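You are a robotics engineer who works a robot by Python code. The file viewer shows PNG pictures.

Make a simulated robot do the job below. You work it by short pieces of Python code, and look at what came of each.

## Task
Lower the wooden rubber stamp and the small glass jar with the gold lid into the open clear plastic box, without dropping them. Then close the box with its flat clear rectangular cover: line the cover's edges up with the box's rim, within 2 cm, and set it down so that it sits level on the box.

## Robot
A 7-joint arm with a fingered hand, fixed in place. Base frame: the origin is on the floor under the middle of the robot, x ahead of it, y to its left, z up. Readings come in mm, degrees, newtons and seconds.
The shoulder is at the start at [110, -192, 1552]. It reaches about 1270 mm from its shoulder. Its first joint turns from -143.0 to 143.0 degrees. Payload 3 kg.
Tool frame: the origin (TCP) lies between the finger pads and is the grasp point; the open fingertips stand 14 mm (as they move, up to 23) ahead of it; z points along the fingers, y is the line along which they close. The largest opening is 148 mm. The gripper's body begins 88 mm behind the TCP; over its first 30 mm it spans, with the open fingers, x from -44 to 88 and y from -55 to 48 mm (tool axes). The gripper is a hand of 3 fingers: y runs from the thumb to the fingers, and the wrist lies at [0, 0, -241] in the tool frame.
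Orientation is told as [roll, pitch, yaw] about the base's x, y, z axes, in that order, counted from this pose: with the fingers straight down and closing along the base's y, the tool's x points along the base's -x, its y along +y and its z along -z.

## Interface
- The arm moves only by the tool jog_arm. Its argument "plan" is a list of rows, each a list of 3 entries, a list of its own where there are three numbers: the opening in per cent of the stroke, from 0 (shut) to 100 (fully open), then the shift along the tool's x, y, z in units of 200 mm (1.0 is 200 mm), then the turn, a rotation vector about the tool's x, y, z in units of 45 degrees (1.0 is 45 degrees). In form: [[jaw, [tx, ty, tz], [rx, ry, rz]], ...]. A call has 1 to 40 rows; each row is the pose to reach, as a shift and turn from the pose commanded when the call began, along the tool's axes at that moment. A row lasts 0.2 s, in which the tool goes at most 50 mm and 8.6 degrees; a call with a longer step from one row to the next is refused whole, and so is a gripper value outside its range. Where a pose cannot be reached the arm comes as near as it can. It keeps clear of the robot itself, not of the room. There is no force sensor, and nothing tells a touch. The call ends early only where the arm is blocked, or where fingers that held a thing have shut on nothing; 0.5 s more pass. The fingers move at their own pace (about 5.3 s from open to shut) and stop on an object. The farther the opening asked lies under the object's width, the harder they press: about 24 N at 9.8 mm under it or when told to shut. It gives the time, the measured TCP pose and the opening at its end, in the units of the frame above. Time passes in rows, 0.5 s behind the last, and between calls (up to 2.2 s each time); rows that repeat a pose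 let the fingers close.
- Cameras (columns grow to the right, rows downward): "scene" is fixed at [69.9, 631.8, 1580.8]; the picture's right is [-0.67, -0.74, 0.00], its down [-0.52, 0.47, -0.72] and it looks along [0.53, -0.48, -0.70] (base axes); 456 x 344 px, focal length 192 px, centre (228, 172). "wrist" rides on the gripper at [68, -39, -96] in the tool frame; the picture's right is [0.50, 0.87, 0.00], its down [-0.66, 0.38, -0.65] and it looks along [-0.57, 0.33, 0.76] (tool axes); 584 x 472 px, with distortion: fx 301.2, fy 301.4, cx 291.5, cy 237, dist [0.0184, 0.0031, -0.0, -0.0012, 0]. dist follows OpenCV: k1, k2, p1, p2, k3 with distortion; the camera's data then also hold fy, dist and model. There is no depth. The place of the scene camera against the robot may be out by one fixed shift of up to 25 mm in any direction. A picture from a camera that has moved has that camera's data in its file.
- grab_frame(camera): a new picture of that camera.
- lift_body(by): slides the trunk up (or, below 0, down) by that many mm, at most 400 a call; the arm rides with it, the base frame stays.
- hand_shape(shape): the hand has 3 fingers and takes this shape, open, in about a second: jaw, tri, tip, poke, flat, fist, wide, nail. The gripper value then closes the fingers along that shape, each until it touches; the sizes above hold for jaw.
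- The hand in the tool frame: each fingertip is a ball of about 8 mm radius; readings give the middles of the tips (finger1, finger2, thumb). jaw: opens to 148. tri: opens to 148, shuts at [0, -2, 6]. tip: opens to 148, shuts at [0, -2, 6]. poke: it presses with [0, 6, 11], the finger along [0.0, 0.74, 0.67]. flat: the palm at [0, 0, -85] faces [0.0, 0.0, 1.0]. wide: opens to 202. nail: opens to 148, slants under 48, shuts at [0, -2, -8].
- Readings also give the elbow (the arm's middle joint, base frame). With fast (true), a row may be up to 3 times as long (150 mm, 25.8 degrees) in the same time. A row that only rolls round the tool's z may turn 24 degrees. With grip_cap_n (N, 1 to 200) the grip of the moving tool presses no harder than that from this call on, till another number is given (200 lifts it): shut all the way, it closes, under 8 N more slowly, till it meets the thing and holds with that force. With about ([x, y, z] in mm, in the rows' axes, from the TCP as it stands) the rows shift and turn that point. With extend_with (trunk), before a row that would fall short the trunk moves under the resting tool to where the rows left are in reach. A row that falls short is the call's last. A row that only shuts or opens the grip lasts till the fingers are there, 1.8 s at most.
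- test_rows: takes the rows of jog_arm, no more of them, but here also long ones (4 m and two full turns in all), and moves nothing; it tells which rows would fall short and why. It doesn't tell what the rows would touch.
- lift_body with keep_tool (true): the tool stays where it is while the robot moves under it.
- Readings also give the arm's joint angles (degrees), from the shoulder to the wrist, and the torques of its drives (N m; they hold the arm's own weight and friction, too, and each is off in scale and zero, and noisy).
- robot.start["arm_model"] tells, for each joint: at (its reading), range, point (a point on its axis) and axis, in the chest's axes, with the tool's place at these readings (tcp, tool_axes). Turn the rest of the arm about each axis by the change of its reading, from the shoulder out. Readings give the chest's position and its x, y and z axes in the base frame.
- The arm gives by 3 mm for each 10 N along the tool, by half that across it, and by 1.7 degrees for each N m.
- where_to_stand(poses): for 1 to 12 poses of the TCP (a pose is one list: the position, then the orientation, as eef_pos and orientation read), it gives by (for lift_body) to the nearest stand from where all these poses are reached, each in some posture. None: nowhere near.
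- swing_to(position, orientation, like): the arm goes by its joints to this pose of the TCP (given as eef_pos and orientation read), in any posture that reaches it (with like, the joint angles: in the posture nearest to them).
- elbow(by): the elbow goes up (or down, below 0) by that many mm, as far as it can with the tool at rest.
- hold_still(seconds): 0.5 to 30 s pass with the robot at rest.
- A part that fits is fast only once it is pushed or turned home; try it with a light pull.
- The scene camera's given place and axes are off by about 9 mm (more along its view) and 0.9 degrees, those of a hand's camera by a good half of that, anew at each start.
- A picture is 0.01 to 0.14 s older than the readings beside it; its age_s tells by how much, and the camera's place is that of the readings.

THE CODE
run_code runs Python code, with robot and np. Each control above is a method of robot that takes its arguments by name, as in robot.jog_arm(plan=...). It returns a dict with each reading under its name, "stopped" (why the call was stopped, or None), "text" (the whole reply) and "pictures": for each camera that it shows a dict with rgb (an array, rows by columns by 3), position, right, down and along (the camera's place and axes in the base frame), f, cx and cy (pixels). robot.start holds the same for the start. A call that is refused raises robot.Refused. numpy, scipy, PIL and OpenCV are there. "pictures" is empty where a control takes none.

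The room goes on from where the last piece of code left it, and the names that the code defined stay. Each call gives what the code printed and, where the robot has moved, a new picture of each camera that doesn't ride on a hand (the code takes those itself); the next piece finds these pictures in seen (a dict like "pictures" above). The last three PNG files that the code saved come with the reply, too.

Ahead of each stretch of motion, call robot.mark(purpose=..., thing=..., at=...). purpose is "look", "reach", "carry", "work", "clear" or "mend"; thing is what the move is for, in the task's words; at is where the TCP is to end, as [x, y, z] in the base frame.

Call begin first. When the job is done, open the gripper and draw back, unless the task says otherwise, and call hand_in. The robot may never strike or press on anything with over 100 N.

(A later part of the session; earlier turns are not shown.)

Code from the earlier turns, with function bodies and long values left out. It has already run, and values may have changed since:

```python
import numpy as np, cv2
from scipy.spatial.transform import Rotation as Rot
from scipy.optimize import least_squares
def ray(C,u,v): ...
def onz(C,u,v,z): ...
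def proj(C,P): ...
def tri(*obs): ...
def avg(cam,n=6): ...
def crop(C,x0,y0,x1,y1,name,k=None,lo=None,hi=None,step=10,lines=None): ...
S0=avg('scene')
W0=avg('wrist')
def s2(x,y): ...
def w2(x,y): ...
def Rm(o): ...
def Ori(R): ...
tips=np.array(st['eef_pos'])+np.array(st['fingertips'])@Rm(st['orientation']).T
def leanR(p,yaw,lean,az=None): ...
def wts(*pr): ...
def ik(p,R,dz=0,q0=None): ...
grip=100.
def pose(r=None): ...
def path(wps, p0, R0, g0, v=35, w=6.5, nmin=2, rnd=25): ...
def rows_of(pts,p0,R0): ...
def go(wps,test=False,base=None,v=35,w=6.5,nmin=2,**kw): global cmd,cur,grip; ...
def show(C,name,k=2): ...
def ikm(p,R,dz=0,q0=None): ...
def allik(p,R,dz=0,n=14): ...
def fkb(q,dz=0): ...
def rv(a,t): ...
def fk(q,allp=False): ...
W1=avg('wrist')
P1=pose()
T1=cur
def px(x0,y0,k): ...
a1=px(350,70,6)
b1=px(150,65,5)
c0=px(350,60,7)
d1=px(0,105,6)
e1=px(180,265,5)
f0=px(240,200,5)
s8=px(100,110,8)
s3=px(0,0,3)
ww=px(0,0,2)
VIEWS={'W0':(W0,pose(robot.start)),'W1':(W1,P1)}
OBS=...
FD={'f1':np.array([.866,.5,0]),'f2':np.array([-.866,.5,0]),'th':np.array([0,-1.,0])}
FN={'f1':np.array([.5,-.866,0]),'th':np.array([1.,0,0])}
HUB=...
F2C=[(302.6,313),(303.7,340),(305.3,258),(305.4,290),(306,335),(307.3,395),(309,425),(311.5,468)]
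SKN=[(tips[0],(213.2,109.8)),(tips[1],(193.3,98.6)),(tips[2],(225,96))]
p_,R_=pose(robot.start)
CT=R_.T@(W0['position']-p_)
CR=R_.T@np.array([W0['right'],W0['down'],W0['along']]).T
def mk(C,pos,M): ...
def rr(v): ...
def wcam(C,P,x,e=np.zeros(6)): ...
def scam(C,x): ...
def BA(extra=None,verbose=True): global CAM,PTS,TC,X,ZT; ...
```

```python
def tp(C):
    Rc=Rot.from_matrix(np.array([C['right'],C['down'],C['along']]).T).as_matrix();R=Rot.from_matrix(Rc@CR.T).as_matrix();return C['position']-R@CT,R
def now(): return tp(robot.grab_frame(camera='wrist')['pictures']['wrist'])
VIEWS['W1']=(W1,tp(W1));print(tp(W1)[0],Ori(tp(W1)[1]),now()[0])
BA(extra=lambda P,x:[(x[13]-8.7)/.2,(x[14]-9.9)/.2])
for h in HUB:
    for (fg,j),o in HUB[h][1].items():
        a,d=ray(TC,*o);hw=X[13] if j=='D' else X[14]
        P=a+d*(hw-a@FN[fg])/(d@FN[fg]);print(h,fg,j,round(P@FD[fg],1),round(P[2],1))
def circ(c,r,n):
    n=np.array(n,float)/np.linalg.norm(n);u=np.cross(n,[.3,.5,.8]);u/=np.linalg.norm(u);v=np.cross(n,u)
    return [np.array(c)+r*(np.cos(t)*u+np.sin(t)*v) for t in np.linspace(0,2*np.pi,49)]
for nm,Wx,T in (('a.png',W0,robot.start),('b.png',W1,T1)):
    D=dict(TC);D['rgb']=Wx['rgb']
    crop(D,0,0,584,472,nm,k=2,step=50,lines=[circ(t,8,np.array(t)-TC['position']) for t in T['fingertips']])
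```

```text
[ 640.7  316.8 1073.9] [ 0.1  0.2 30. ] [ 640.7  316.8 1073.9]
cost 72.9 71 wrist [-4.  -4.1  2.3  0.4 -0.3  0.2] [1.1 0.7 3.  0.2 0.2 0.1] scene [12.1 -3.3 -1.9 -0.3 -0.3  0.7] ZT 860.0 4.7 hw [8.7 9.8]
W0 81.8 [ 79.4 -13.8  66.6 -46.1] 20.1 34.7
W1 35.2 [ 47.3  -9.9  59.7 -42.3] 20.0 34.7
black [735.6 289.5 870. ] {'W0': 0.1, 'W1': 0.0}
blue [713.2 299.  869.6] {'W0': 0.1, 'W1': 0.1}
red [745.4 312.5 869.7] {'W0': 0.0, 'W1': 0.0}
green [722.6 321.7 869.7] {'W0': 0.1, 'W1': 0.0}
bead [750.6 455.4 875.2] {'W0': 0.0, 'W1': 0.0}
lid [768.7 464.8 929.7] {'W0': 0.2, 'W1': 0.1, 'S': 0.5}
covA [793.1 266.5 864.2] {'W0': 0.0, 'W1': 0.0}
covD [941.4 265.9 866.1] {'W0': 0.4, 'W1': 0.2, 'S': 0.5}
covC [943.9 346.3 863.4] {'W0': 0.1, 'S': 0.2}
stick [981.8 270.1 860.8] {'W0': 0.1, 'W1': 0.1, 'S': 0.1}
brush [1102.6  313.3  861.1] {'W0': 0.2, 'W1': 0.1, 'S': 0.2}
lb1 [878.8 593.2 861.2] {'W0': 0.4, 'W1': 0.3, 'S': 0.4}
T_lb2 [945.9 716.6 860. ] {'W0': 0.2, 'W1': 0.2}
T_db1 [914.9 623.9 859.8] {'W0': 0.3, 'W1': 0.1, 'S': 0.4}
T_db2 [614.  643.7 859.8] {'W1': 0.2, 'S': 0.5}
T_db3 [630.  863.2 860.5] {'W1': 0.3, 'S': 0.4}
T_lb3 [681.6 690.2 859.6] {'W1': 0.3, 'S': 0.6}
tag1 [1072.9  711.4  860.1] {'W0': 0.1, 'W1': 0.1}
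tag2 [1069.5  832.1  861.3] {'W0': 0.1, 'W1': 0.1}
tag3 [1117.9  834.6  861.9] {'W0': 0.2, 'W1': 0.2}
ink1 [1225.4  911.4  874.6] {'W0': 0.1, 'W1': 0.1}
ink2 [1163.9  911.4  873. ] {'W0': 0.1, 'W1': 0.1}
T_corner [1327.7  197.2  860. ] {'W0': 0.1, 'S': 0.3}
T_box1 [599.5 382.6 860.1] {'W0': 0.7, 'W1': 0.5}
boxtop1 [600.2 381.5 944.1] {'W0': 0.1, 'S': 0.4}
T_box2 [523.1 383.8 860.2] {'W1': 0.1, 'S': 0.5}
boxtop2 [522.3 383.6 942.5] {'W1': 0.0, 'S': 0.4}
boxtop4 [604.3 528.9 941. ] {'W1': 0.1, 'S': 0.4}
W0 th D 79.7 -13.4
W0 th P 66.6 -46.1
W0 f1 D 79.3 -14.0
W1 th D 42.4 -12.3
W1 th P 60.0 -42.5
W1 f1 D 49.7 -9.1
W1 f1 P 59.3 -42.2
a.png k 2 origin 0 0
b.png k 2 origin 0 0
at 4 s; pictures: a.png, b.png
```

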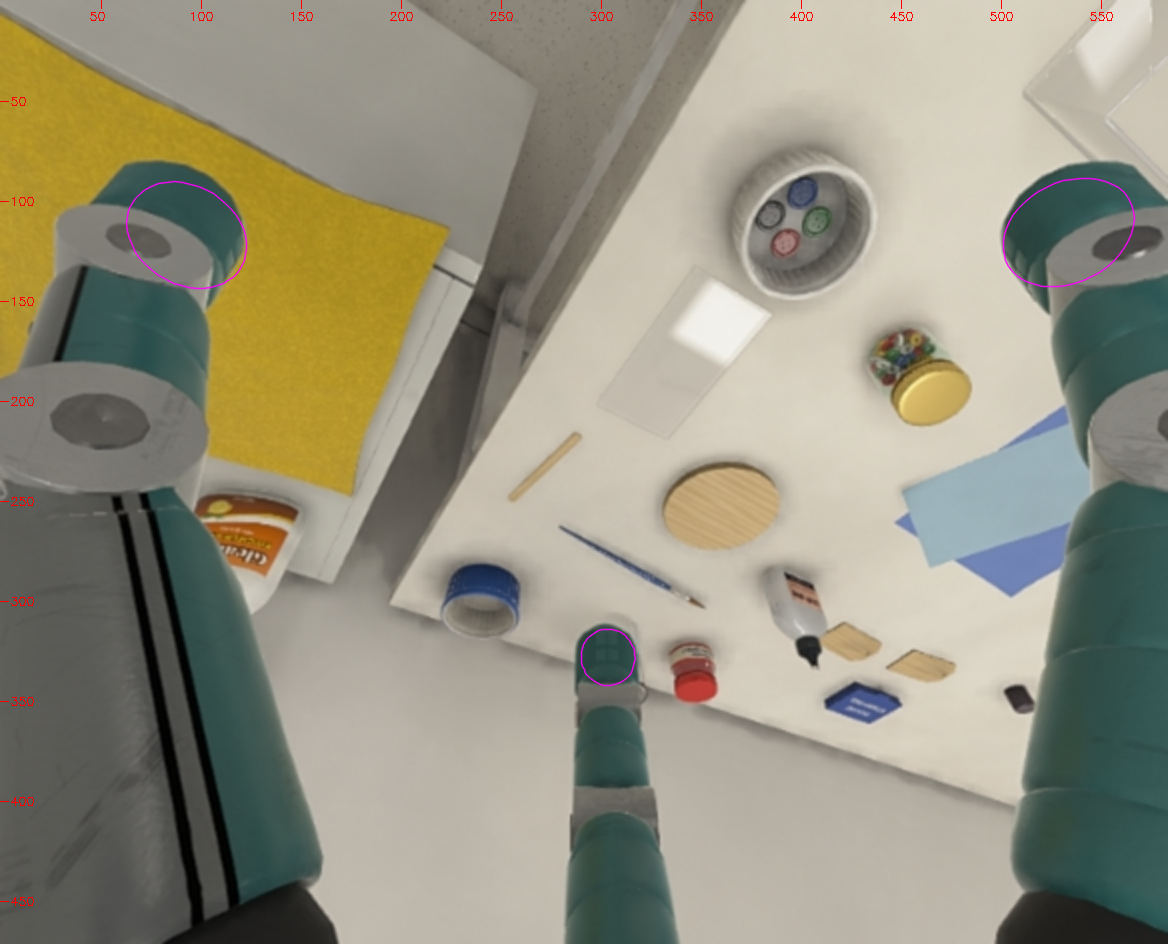

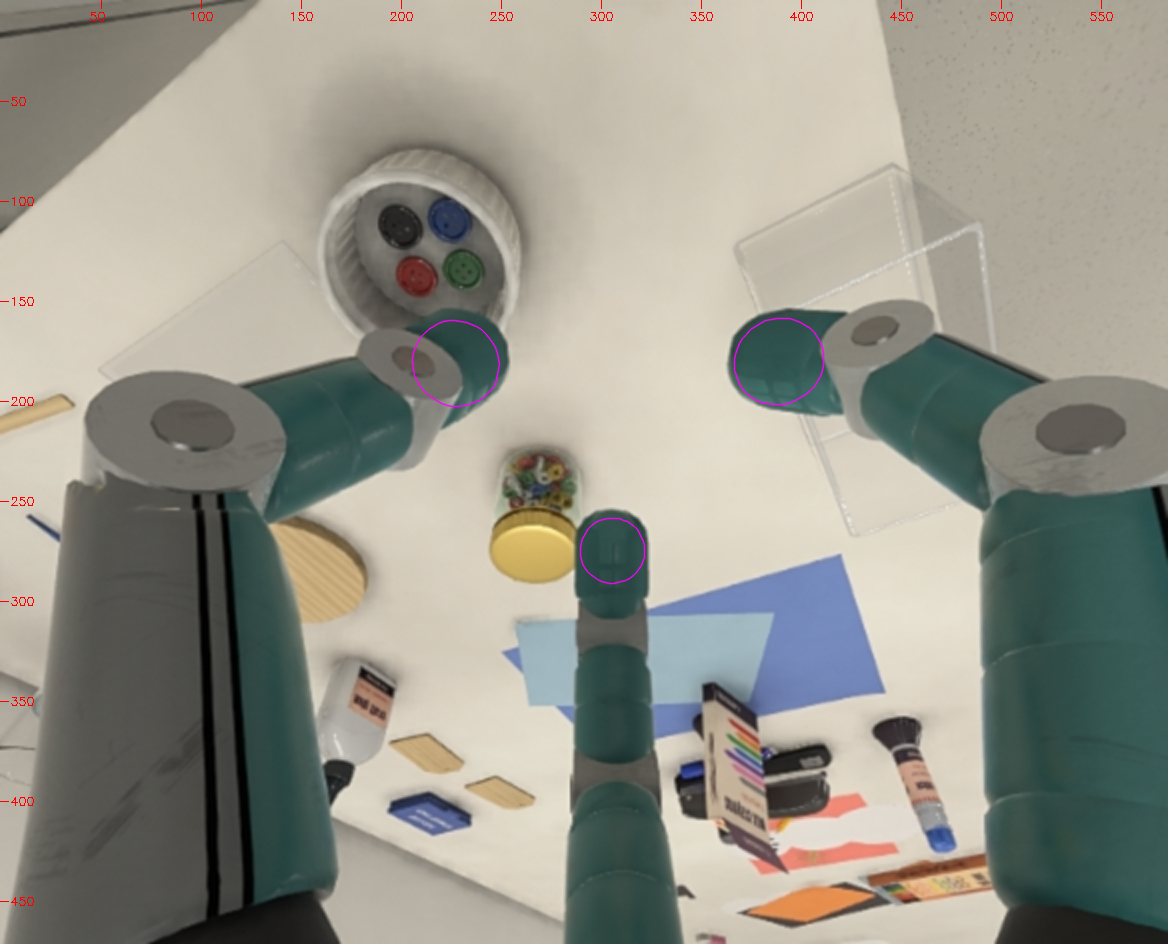

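```python
HUB={'W0':(81.8,{('th','D'):(68.7,119.6),('th','P'):(49.5,210),('f1','D'):(563,120.7)}),'W1t':(35.2,{('th','D'):(206.3,180.3),('th','P'):(96,212.5)}),'W1f':(35.2,{('f1','D'):(437.2,164.7),('f1','P'):(540,214.2)})}
ex0=lambda P,x:[(x[13]-8.7)/.3,(x[14]-9.9)/.3]
BA(extra=ex0)
SC=CAM['S']
b=np.array([onz(SC,*p,ZT+14) for p in [(217,187),(221,190),(227.5,185),(224,182)]]);print(b,b.mean(0))
for h in (45,50,55,60,70): print('knob',onz(SC,222.4,179.6,ZT+h))
print('corner',onz(SC,235,191,ZT))
crop(S0,208,170,240,200,'a.png',k=30,step=2)
```

```text
cost 27.3 69 wrist [-4.4 -5.2 -0.8  0.1 -0.  -0.1] [0.9 0.7 2.7 0.2 0.2 0.1] scene [10.4 -5.4  0.1 -0.2 -0.2  0.9] ZT 864.1 4.6 hw [8.7 9.9]
W0 81.8 [ 79.8 -16.6  67.  -49.3] 22.8 35.1
W1t 35.2 [ 42.8 -15.4  60.4 -45.7] 22.8 35.0
W1f 35.2 [ 49.8 -11.4  59.3 -45.1] 22.8 35.0
black [733.4 290.1 874.6] {'W0': 0.2, 'W1': 0.1}
blue [710.9 299.4 874.6] {'W0': 0.3, 'W1': 0.2}
red [743.  313.  874.2] {'W0': 0.1, 'W1': 0.1}
green [720.2 321.9 874.7] {'W0': 0.1, 'W1': 0.1}
bead [747.4 455.5 879.7] {'W0': 0.2, 'W1': 0.1}
lid [766.  465.5 933.2] {'W0': 0.4, 'W1': 0.3, 'S': 0.7}
covA [791.  267.8 867.6] {'W0': 0.2, 'W1': 0.1}
covD [940.  268.3 867.4] {'W0': 0.5, 'W1': 0.2, 'S': 0.5}
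covC [941.2 348.  866.4] {'W0': 0.0, 'S': 0.2}
stick [980.7 272.8 861.6] {'W0': 0.1, 'W1': 0.0, 'S': 0.1}
brush [1102.1  317.   860.7] {'W0': 0.2, 'W1': 0.1, 'S': 0.2}
lb1 [875.  594.9 864.1] {'W0': 0.7, 'W1': 0.4, 'S': 0.5}
T_lb2 [940.6 717.3 864. ] {'W0': 0.5, 'W1': 0.4}
T_db1 [910.3 624.8 863.7] {'W0': 0.4, 'W1': 0.3, 'S': 0.5}
T_db2 [609.9 644.1 863.9] {'W1': 0.2, 'S': 0.5}
T_db3 [624.3 863.3 864.9] {'W1': 0.6, 'S': 0.6}
T_lb3 [677.2 690.7 863.7] {'W1': 0.3, 'S': 0.6}
tag1 [1073.   719.9  858.5] {'W0': 0.1, 'W1': 0.1}
tag2 [1071.6  845.9  857.8] {'W0': 0.3, 'W1': 0.3}
tag3 [1120.7  848.7  858.1] {'W0': 0.2, 'W1': 0.2}
ink1 [1231.8  930.2  869.4] {'W0': 0.2, 'W1': 0.2}
ink2 [1169.   929.7  868.1] {'W0': 0.2, 'W1': 0.2}
T_corner [1320.5  200.1  864.6] {'W0': 0.1, 'S': 0.3}
T_box1 [597.2 382.5 864.3] {'W0': 0.9, 'W1': 0.6}
boxtop1 [597.6 382.5 946.9] {'W0': 0.1, 'S': 0.4}
T_box2 [520.9 383.3 864.1] {'W1': 0.0, 'S': 0.1}
boxtop2 [520.  384.  944.8] {'W1': 0.0, 'S': 0.5}
boxtop4 [601.6 529.8 944.2] {'W1': 0.1, 'S': 0.5}
[[581.9 256.2 878.1]
 [554.3 253.9 878.1]
 [557.8 209.2 878.1]
 [584.6 209.  878.1]] [569.6 232.  878.1]
knob [579.5 222.9 909.1]
knob [575.8 225.9 914.1]
knob [572.1 228.9 919.1]
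knob [568.3 231.9 924.1]
knob [560.9 237.9 934.1]
corner [513.6 199.4 864.1]
a.png k 30 origin 208 170
at 4 s; pictures: a.png
```

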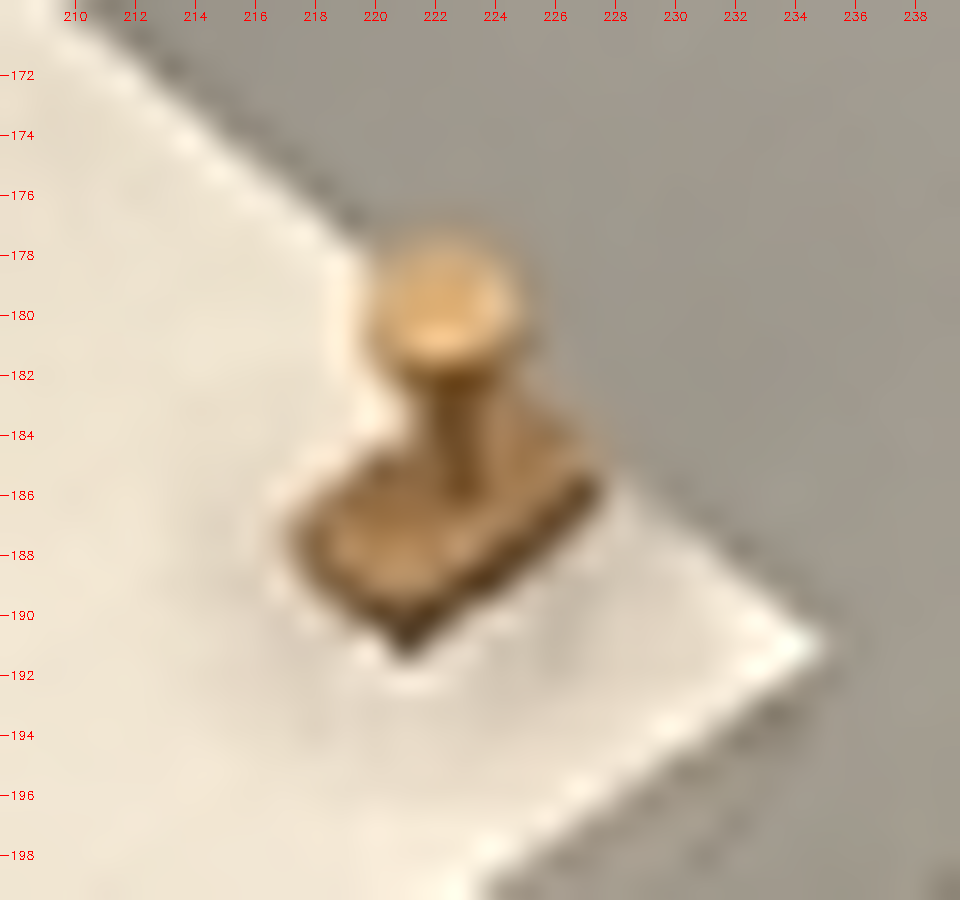

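```python
robot.mark(purpose='reach',thing='wooden rubber stamp',at=[569,232,928])
cur=robot.lift_body(by=175,keep_tool=True);print(cur['text'])
R90=Rm([0,0,90])
go([([605,275,1015],Rm([0,0,65]),35),([571,235,975],R90,32),([569,232,928],R90,30)],test=True,base=now());
```

```text
t: 4.3
eef_pos: [641.0, 318.3, 1074.4]
orientation: [0.1, 0.0, 30.1]
gripper_width: 56.0
shape: jaw
fingertips: [[30.5, 18.0, 6.2], [-31.1, 17.8, 6.2], [0.4, -36.3, 5.8]]
joint angles: [11.2, 31.2, -36.6, 2.4, 3.4, -33.5, -57.5]
joint torques: [0.18, 12.33, 0.88, 4.34, -0.01, 0.07, -0.05]
elbow: [518.7, 85.8, 1387.3]
out of reach, approached as far as the arm can: row 1
trunk travel left (down, up): [-660.0, 230.0]
chest position: [2.0, -0.7, 1456.5]
chest axes: [[1.0, 0.0, -0.0018], [0.0, 1.0, 0.0002], [0.0018, -0.0002, 1.0]]
13 rows would fall short: row 2, 3, 4, 5, 6, 7, 8, 9, 10, 11, 12, 13 (row 2: joint 3, 6 at its end (1 is at the shoulder); short by 4.0 mm and 2.0 degrees; another posture of the arm reaches the last pose; with extend_with the robot looks for a place from which the rows are in reach)
fingertips at the last pose, as now bent (base frame): [[550.0, 203.0, 923.0], [550.0, 265.0, 923.0], [604.0, 234.0, 923.0]]
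at 4 s; pictures: scene
```

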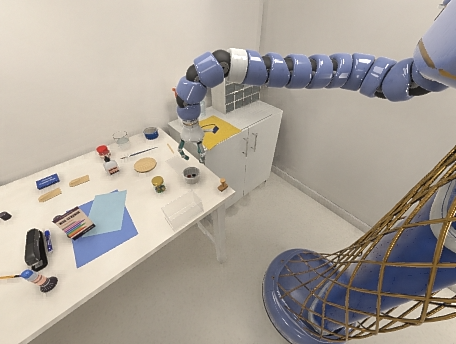

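```python
wp=[([634,324,1010],Rm([0,0,60]),36)]
go(wp,test=True)
go(wp)
cur=robot.lift_body(by=175,keep_tool=True);print(cur['text'])
W2=avg('wrist');show(W2,'w.png')
go([([600,275,998],Rm([0,0,77]),35),([571,235,975],R90,32),([569,232,928],R90,30)],test=True,base=now());
```

```text
7 rows every row is in reach
fingertips at the last pose, as now bent (base frame): [[601.0, 306.0, 1005.0], [632.0, 360.0, 1005.0], [663.0, 306.0, 1005.0]]
7 rows
t: 7.5
eef_pos: [631.6, 324.4, 1011.3]
orientation: [0.0, 0.0, 59.9]
gripper_width: 53.8
shape: jaw
fingertips: [[29.9, 17.4, 5.6], [-29.6, 17.6, 6.3], [-0.1, -35.2, 6.1]]
joint angles: [9.1, 25.6, -36.2, 4.3, -13.0, -34.2, -90.0]
joint torques: [0.67, 12.95, -3.91, 4.44, -0.12, 0.1, -0.01]
elbow: [496.8, 98.4, 1315.8]
joints allow a turn about the tool's z of: [270.0, -80.0]
trunk travel left (down, up): [-660.0, 230.0]
chest position: [1.9, -0.6, 1456.7]
chest axes: [[1.0, 0.0, -0.0018], [0.0, 1.0, 0.0001], [0.0018, -0.0001, 1.0]]
t: 10.6
eef_pos: [632.7, 324.7, 1011.0]
orientation: [0.0, 0.0, 59.9]
gripper_width: 53.8
shape: jaw
fingertips: [[29.9, 17.4, 5.6], [-29.6, 17.6, 6.3], [-0.1, -35.2, 6.1]]
joint angles: [-0.7, 23.7, -28.3, 0.0, -16.2, -26.6, -91.1]
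joint torques: [0.51, 15.93, -4.61, 4.34, -0.13, -0.06, 0.0]
elbow: [505.6, 115.3, 1396.4]
trunk travel left (down, up): [-835.0, 55.0]
chest position: [2.8, -0.1, 1630.9]
chest axes: [[1.0, 0.0, -0.0017], [0.0, 1.0, 0.0], [0.0017, 0.0, 1.0]]
8 rows every row is in reach
fingertips at the last pose, as now bent (base frame): [[552.0, 203.0, 923.0], [551.0, 263.0, 923.0], [604.0, 233.0, 923.0]]
at 11 s; pictures: scene, w.png
```

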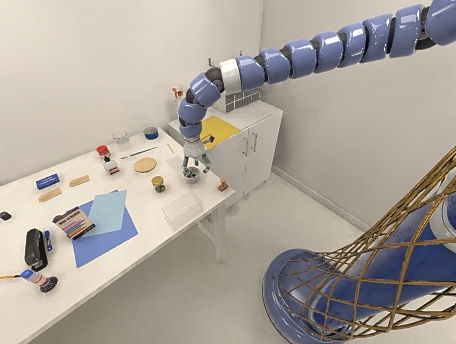

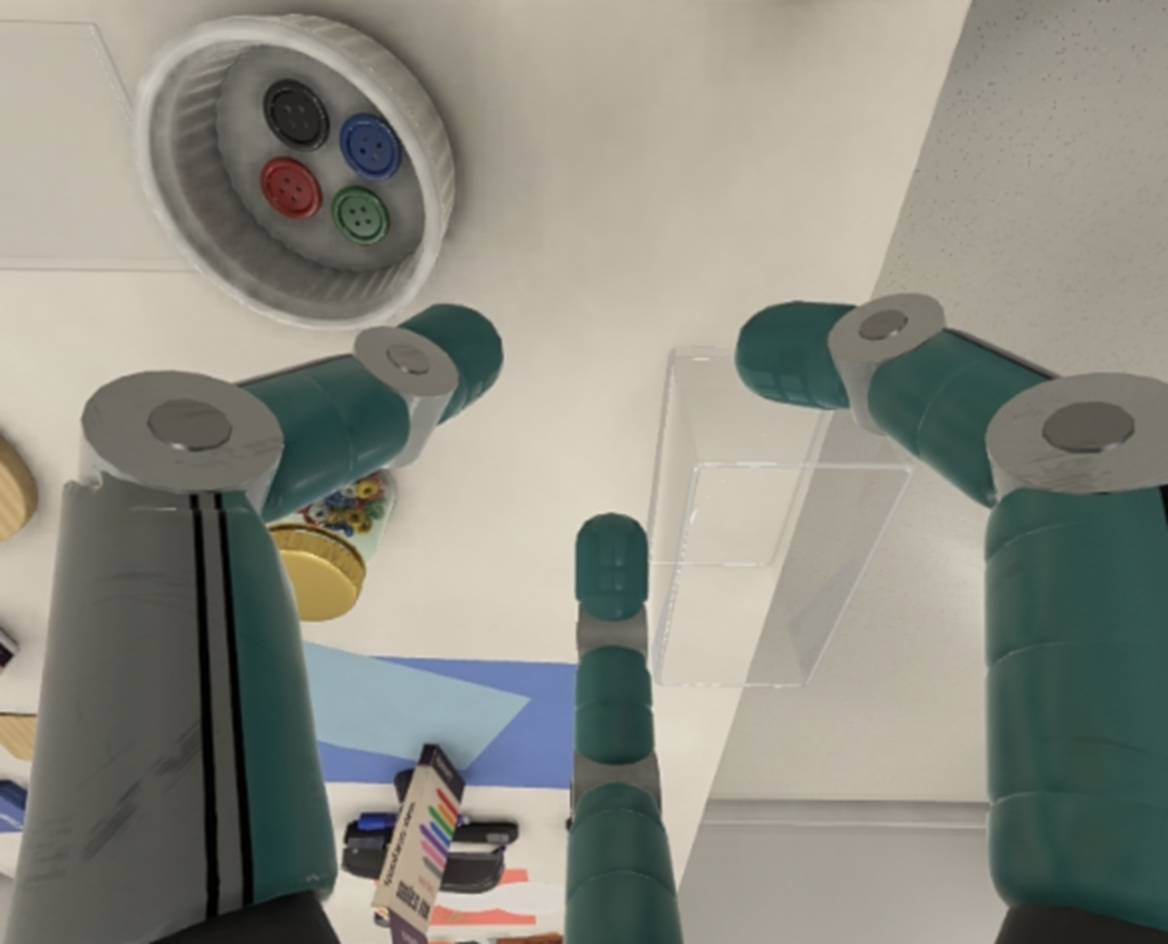

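```python
crop(W2,310,160,470,360,'a.png',lo=110,hi=245,k=6)
crop(W2,0,0,130,150,'b.png',lo=140,hi=225,k=8)
crop(W2,110,25,220,135,'c.png',k=8)
```

```text
a.png k 6 origin 310 160
b.png k 8 origin 0 0
c.png k 8 origin 110 25
at 11 s; pictures: a.png, b.png, c.png
```

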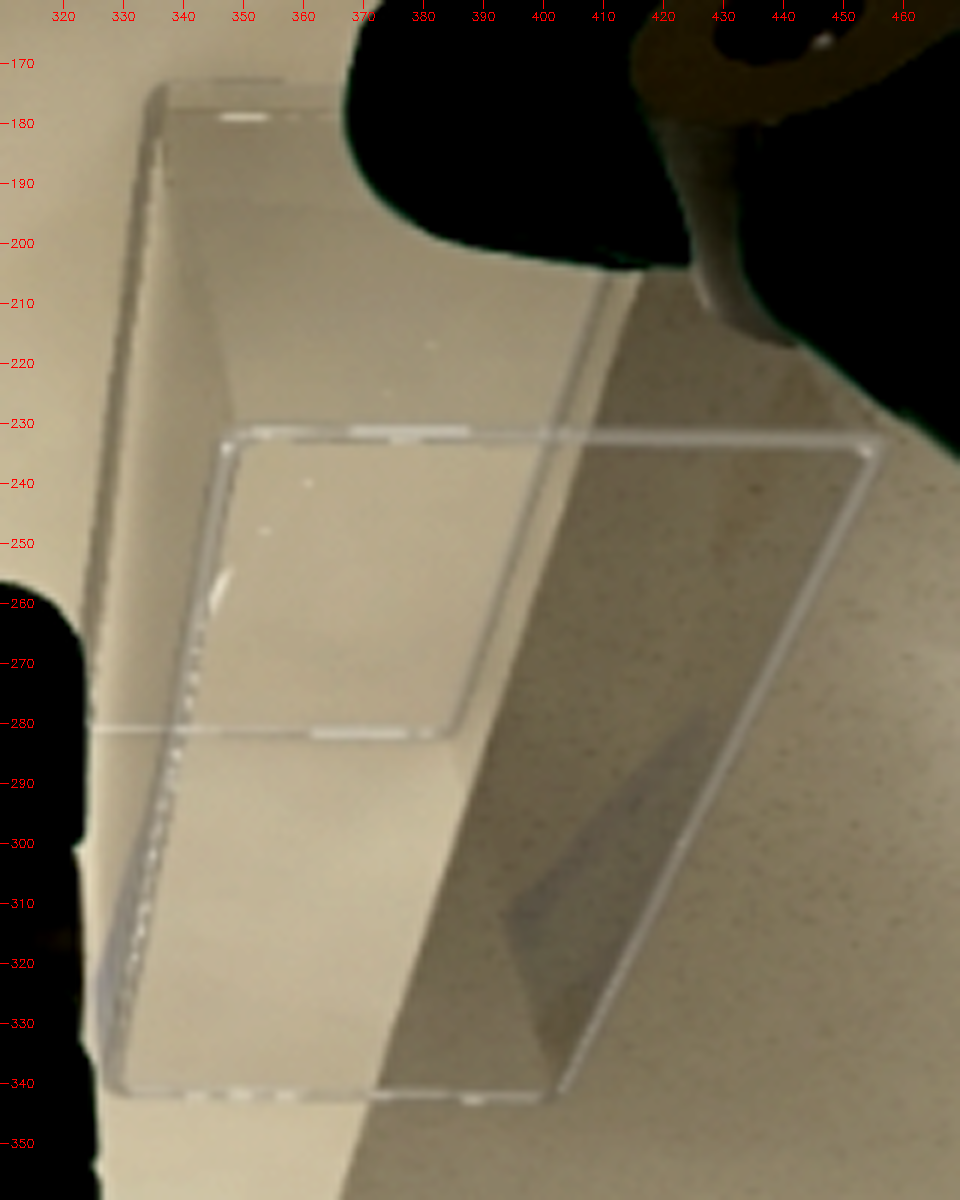

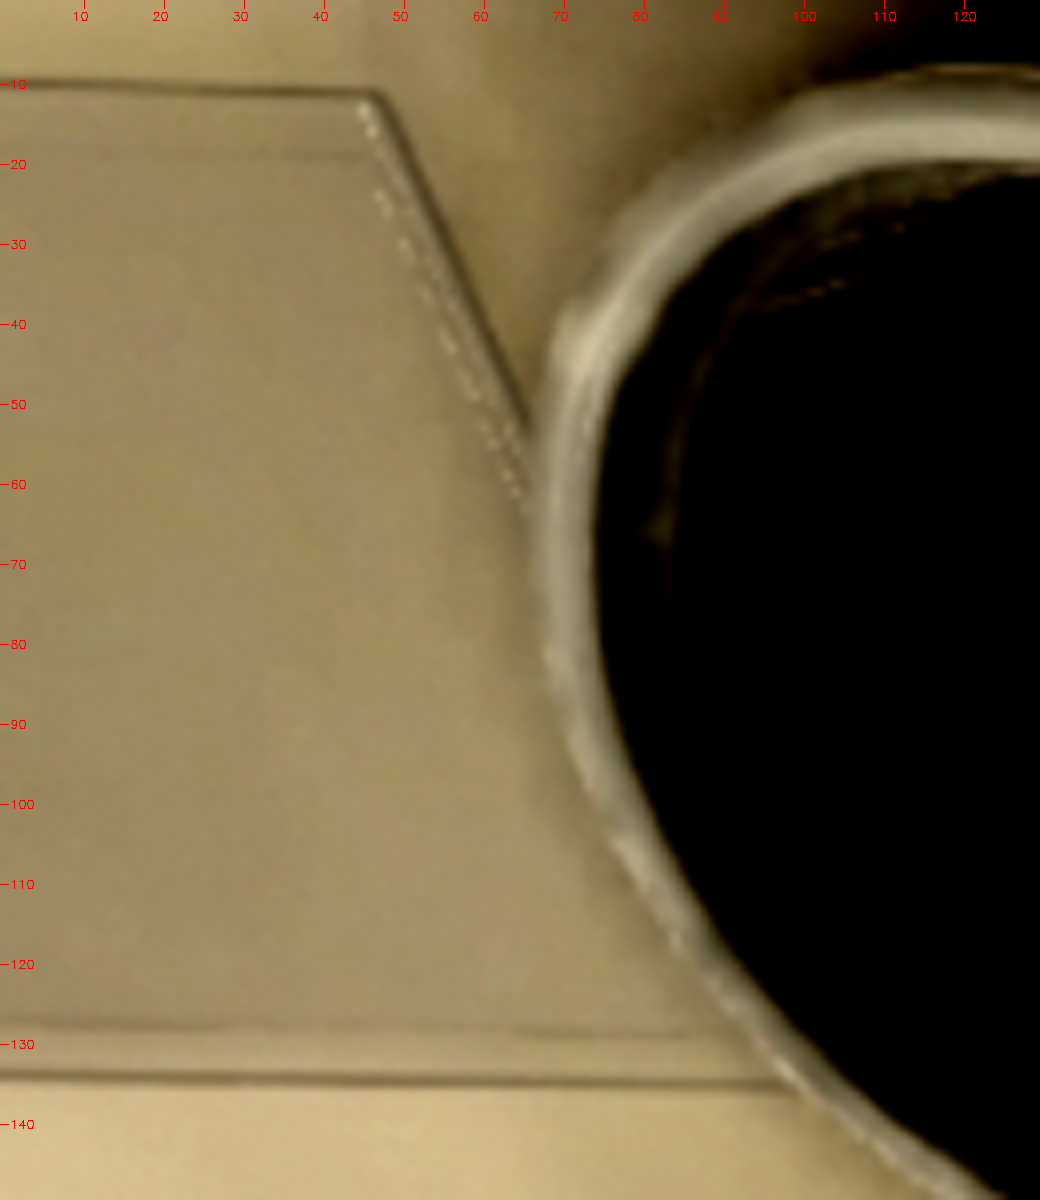

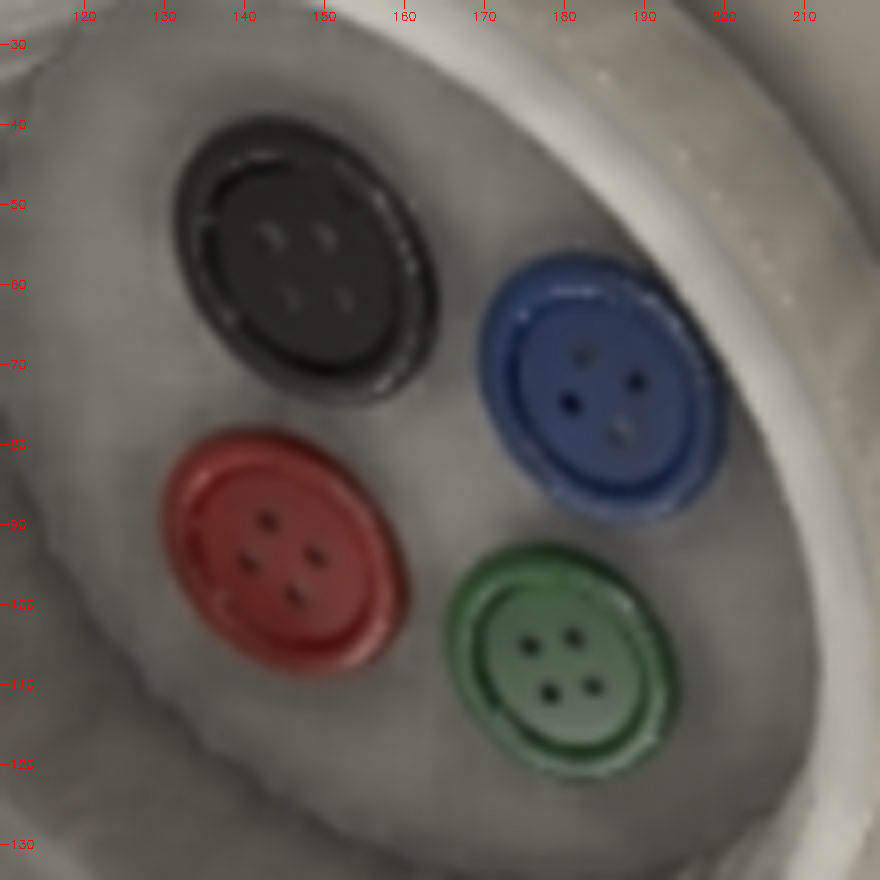

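```python
go([([600,275,998],Rm([0,0,77]),35),([571,235,975],R90,33)],base=now())
W3=avg('wrist');T3=cur;show(W3,'w.png');print(tp(W3)[0],Ori(tp(W3)[1]))
```

```text
7 rows
t: 12.9
eef_pos: [570.2, 235.1, 976.4]
orientation: [0.1, 0.1, 89.9]
gripper_width: 49.8
shape: jaw
fingertips: [[27.9, 15.7, 4.7], [-28.1, 15.9, 5.8], [-0.9, -32.0, 5.5]]
joint angles: [0.7, 34.6, -36.1, -14.5, 21.1, -12.7, -125.8]
joint torques: [0.23, 13.35, 2.34, 3.94, -0.07, -0.05, -0.06]
elbow: [482.1, 117.4, 1481.5]
joints allow a turn about the tool's z of: [300.0, -40.0]
trunk travel left (down, up): [-835.0, 55.0]
chest position: [3.6, 0.6, 1632.7]
chest axes: [[1.0, 0.0, -0.0017], [0.0, 1.0, 0.0001], [0.0017, -0.0001, 1.0]]
[571.5 234.9 975.8] [-0.1  0.2 89.8]
at 13 s; pictures: scene, w.png
```

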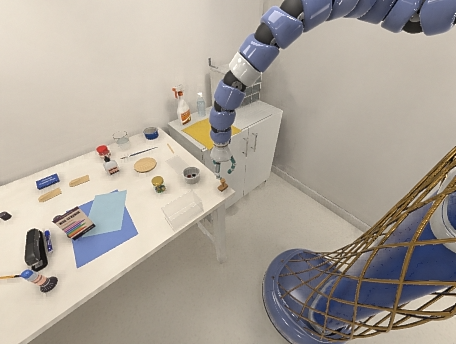

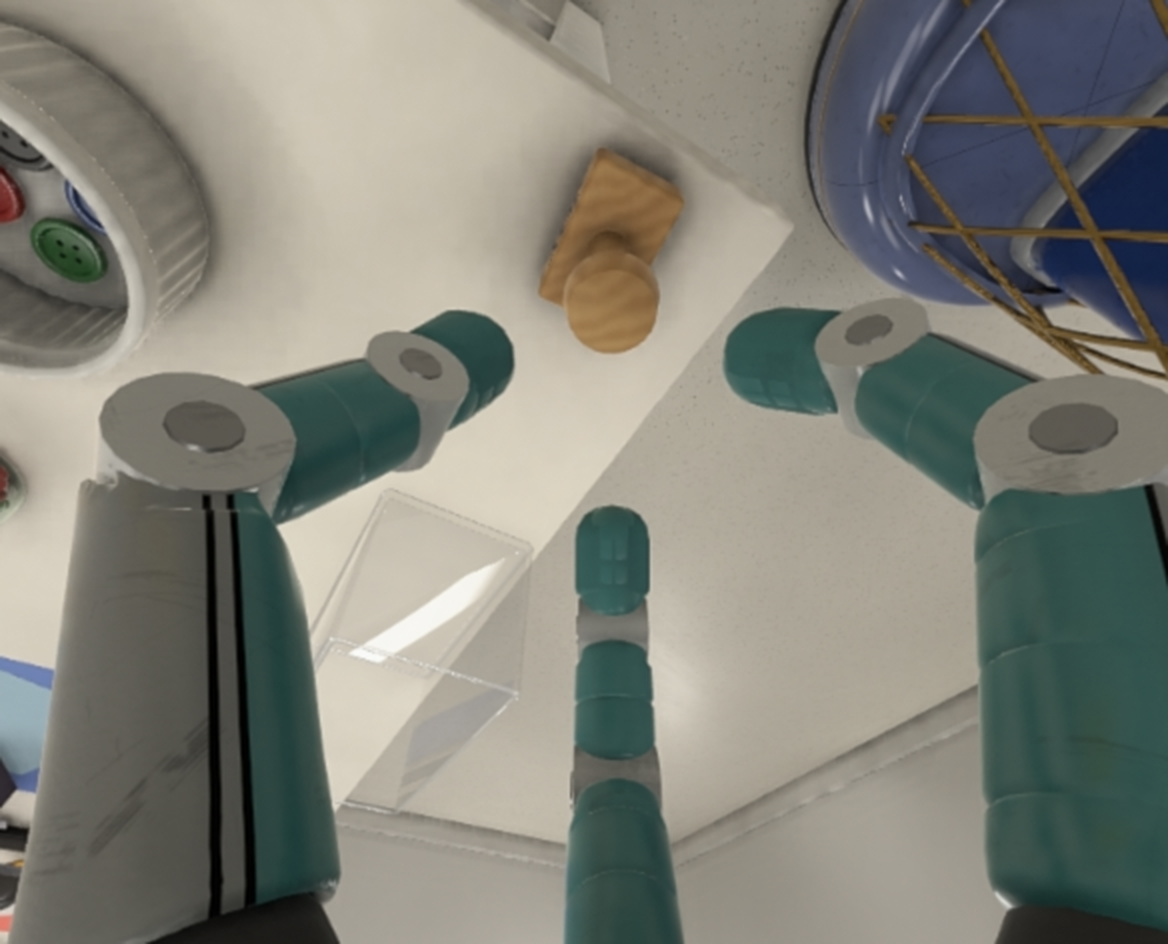

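```python
crop(W3,255,60,410,190,'a.png',k=7)
crop(W3,140,230,290,420,'b.png',lo=110,hi=245,k=6)
crop(W3,0,50,110,200,'c.png',k=6)
```

```text
a.png k 7 origin 255 60
b.png k 6 origin 140 230
c.png k 6 origin 0 50
at 13 s; pictures: a.png, b.png, c.png
```

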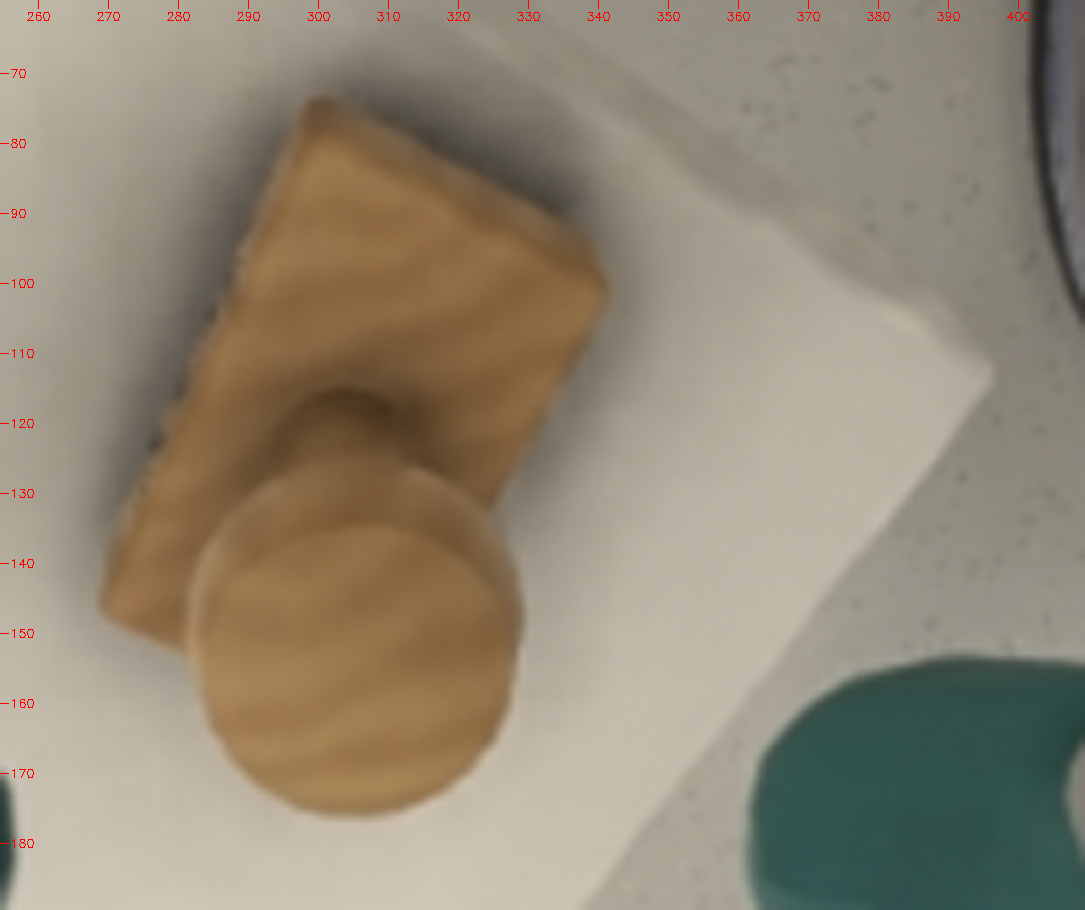

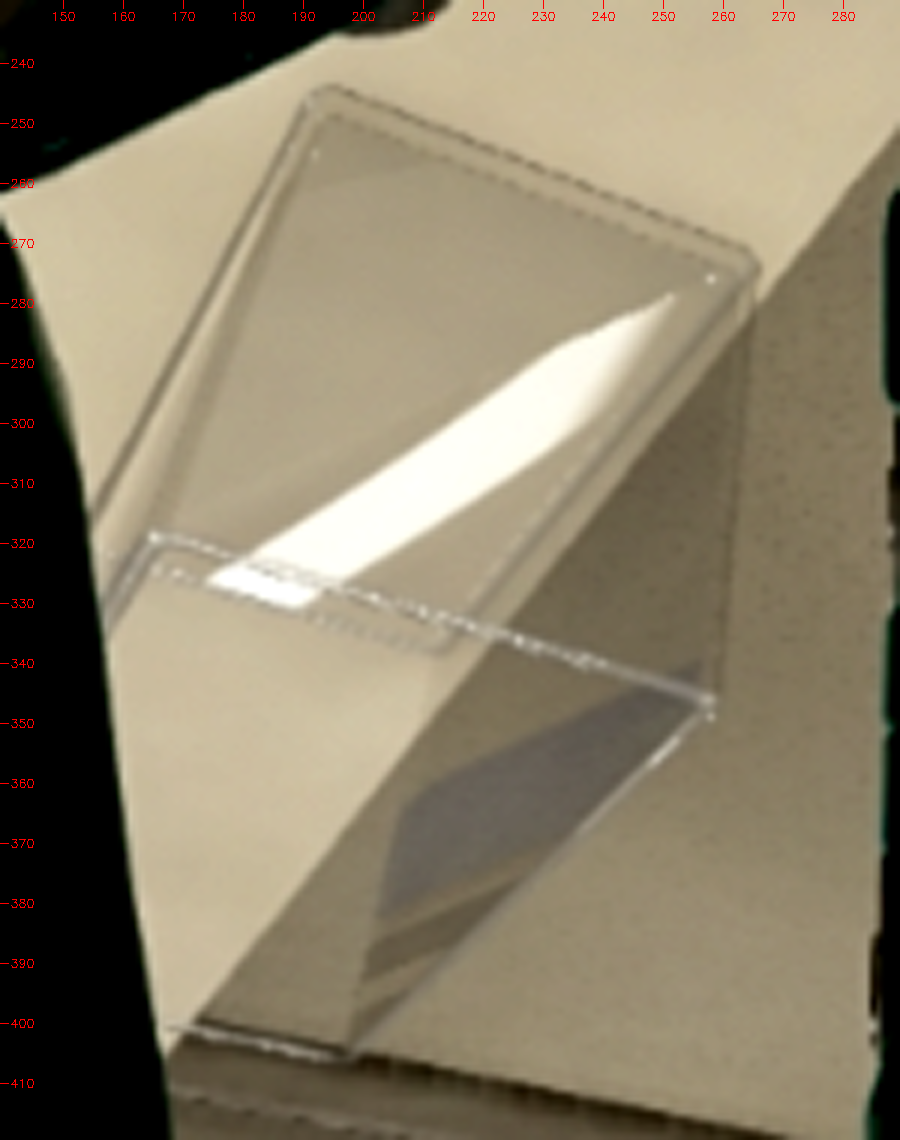

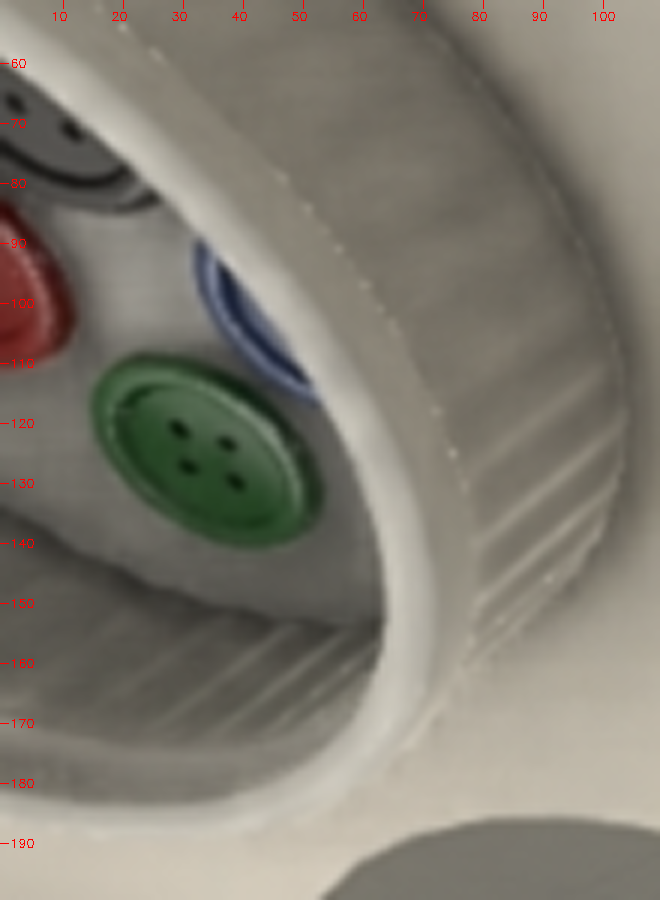

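```python
VIEWS['W2']=(W2,tp(W2));VIEWS['W3']=(W3,tp(W3))
a2=px(310,160,6);b2=px(0,0,8);c2=px(110,25,8);a3=px(255,60,7);b3=px(140,230,6);c3=px(0,50,6)
def add(n,v,uv): OBS.setdefault(n,{})[v]=uv
add('black','W2',c2(304,268));add('blue','W2',c2(603,393));add('red','W2',c2(281,559));add('green','W2',c2(562,666));add('green','W3',c3(207,455))
add('green','W1',b1(409,353));add('red','W1',b1(291,367));add('blue','W1',b1(375,227));add('black','W1',b1(251,243))
add('covA','W2',b2(383,92));add('T_lb3','W2',ww(531.5,699))
for n in ('boxtop1','boxtop2','boxtop4'): OBS.pop(n)
# rim centre-line corners
add('rim1','W0',(553,59));add('rim1','W2',a2(226,432));add('rim1','W3',b3(154,535));add('rim1','S',(191.2,189.1))
add('rim2','W1',a1(838,252));add('rim2','W2',a2(880,441));add('rim2','W3',b3(722,702));add('rim2','S',(201.1,200))
add('rim3','W2',a2(558,1099));add('rim3','W3',b3(348,1060))
add('rim4','W1',a1(458,1190));add('rim4','W2',a2(112,1092));add('rim4','S',(161,207.6))
add('T_box1','W2',a2(148,78));add('T_box1','W3',b3(314,78));add('T_box2','W3',b3(772,255))
add('T_c2','W3',a3(995,377));add('T_c2','S',(235,191))
add('knob','W3',a3(358,672));add('knob','S',(222.3,179.3))
add('sb1','W3',a3(100,612));add('sb1','S',(217,187.2));add('sb2','W3',a3(612,290));add('sb2','S',(227.6,184.6))
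def ex1(P,x): return ex0(P,x)+[(P['rim1'][2]-P[n][2])/.5 for n in ('rim2','rim3','rim4')]
BA(extra=ex1)
C=CAM['W3']
for z in (876,880,884):
    b=np.array([onz(C,*a3(*p),z) for p in [(100,612),(305,125),(612,290)]]);print(b.round(1).tolist(),(b[0]+b[2])/2)
for z in (918,922,926,930): print(onz(C,*a3(358,672),z),np.linalg.norm(onz(C,*a3(200,672),z)-onz(C,*a3(517,672),z)),onz(C,*a3(358,526),z),onz(C,*a3(358,818),z),onz(C,*a3(358,457),z-8))
```

```text
cost 39.8 108 wrist [-5.4 -4.   3.1  0.2 -0.2  0.1] [0.6 0.5 2.1 0.1 0.1 0.1] scene [ 7.1 -2.8  1.8 -0.  -0.3  0.9] ZT 857.8 3.1 hw [8.6 9.8]
W0 81.8 [ 78.  -14.5  65.6 -46.4] 21.0 34.2
W1t 35.2 [ 41.9 -13.6  59.1 -43. ] 20.8 34.1
W1f 35.2 [ 48.7  -9.7  58.1 -42.4] 20.8 34.1
black [737.1 292.  867.1] {'W0': 0.3, 'W1': 0.1, 'W2': 0.2}
blue [714.5 301.6 866.3] {'W0': 0.2, 'W1': 0.2, 'W2': 0.1}
red [746.7 315.  867.2] {'W0': 0.2, 'W1': 0.2, 'W2': 0.3}
green [723.4 324.  868.4] {'W0': 0.5, 'W1': 0.1, 'W2': 0.5, 'W3': 0.2}
bead [751.6 459.1 872. ] {'W0': 0.0, 'W1': 0.0}
lid [769.7 468.1 927.4] {'W0': 0.1, 'W1': 0.1, 'S': 0.5}
covA [794.6 268.5 861.1] {'W0': 0.3, 'W1': 0.3, 'W2': 0.3}
covD [944.  268.7 862.9] {'W0': 0.3, 'W1': 0.1, 'S': 0.5}
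covC [946.3 349.7 860.4] {'W0': 0.1, 'S': 0.2}
stick [984.7 273.1 857.3] {'W0': 0.2, 'W1': 0.1, 'S': 0.1}
brush [1106.4  317.1  857.4] {'W0': 0.3, 'W1': 0.2, 'S': 0.1}
lb1 [880.1 598.3 858.4] {'W0': 0.4, 'W1': 0.3, 'S': 0.4}
T_lb2 [947.  722.3 857.8] {'W0': 0.2, 'W1': 0.2}
T_db1 [916.1 628.8 857.5] {'W0': 0.3, 'W1': 0.1, 'S': 0.5}
T_db2 [613.  648.4 857.6] {'W1': 0.2, 'S': 0.5}
T_db3 [628.4 870.1 858.4] {'W1': 0.4, 'S': 0.5}
T_lb3 [681.4 696.  857.5] {'W1': 0.5, 'S': 0.5, 'W2': 0.3}
tag1 [1075.6  718.5  857. ] {'W0': 0.1, 'W1': 0.1}
tag2 [1071.9  840.3  858.5] {'W0': 0.1, 'W1': 0.1}
tag3 [1120.8  843.2  858.9] {'W0': 0.2, 'W1': 0.2}
ink1 [1229.3  921.4  871.6] {'W0': 0.1, 'W1': 0.1}
ink2 [1167.   920.9  870.2] {'W0': 0.1, 'W1': 0.1}
T_corner [1331.5  200.8  857.8] {'W0': 0.1, 'S': 0.3}
T_box1 [600.5 384.2 857.9] {'W0': 0.9, 'W1': 1.2, 'W2': 0.6, 'W3': 1.3}
T_box2 [522.1 385.7 857.8] {'W1': 0.5, 'S': 0.4, 'W3': 1.3}
rim1 [599.7 385.4 940. ] {'W0': 0.6, 'W2': 0.5, 'W3': 0.1, 'S': 0.3}
rim2 [522.4 386.4 939.9] {'W1': 0.1, 'W2': 0.5, 'W3': 0.5, 'S': 0.4}
rim3 [526.  532.5 939.9] {'W2': 0.2, 'W3': 0.3}
rim4 [602.2 531.  940. ] {'W1': 0.5, 'W2': 0.4, 'S': 0.5}
T_c2 [516.8 199.4 857.7] {'W3': 0.0, 'S': 0.3}
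knob [571.8 231.8 919.6] {'W3': 0.0, 'S': 0.1}
sb1 [583.8 257.8 872.3] {'W3': 0.0, 'S': 0.2}
sb2 [558.9 208.1 875.3] {'W3': 0.0, 'S': 0.1}
[[584.4, 256.2, 876.0], [588.7, 210.1, 876.0], [559.1, 208.0, 876.0]] [571.7 232.1 876. ]
[[585.0, 254.5, 880.0], [589.2, 209.4, 880.0], [560.2, 207.3, 880.0]] [572.6 230.9 880. ]
[[585.6, 252.8, 884.0], [589.7, 208.6, 884.0], [561.3, 206.5, 884.0]] [573.5 229.6 884. ]
[571.4 232.5 918. ] 24.292395538451334 [577.4 222.8 918. ] [564.8 243.2 918. ] [578.2 220.9 910. ]
[572.5 230.9 922. ] 23.64877127104199 [578.3 221.4 922. ] [566.1 241.3 922. ] [579.1 219.7 914. ]
[573.6 229.3 926. ] 23.00514700363276 [579.3 220.1 926. ] [567.4 239.5 926. ] [580.  218.5 918. ]
[574.8 227.7 930. ] 22.361522736223417 [580.2 218.8 930. ] [568.7 237.6 930. ] [580.9 217.3 922. ]
at 13 s; pictures: none, as the robot has not moved
```

```python
def setgrip(g,n=1,**kw):
    global cur,grip
    cur=robot.jog_arm(plan=[[g,[0,0,0],[0,0,0]]]*n,**kw);grip=g;print(cur['text'])
robot.mark(purpose='reach',thing='wooden rubber stamp',at=[572,232,922])
go([([571.8,232,950],R90,29),([571.8,231.9,922],R90,24)],base=now(),v=14)
W4=avg('wrist');T4=cur;show(W4,'w.png');print(tp(W4)[0],Ori(tp(W4)[1]))
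crop(W4,200,120,420,300,'a.png',k=5)
```

```text
6 rows
t: 14.7
eef_pos: [571.0, 231.8, 922.4]
orientation: [-0.1, -0.3, 90.2]
gripper_width: 33.8
shape: jaw
fingertips: [[23.5, 13.0, 6.5], [-21.4, 13.0, 5.7], [0.4, -25.6, 5.8]]
joint angles: [-2.6, 31.1, -30.6, -14.1, 5.2, -11.7, -120.8]
joint torques: [0.37, 14.83, 0.23, 2.78, -0.05, 0.03, -0.02]
elbow: [499.2, 117.0, 1434.2]
joints allow a turn about the tool's z of: [300.0, -50.0]
trunk travel left (down, up): [-835.0, 55.0]
chest position: [3.7, 0.5, 1632.9]
chest axes: [[1.0, 0.0001, -0.0018], [-0.0001, 1.0, 0.0002], [0.0018, -0.0002, 1.0]]
[571.9 231.4 921.2] [-0.1 -0.2 90.2]
a.png k 5 origin 200 120
at 15 s; pictures: scene, w.png, a.png
```

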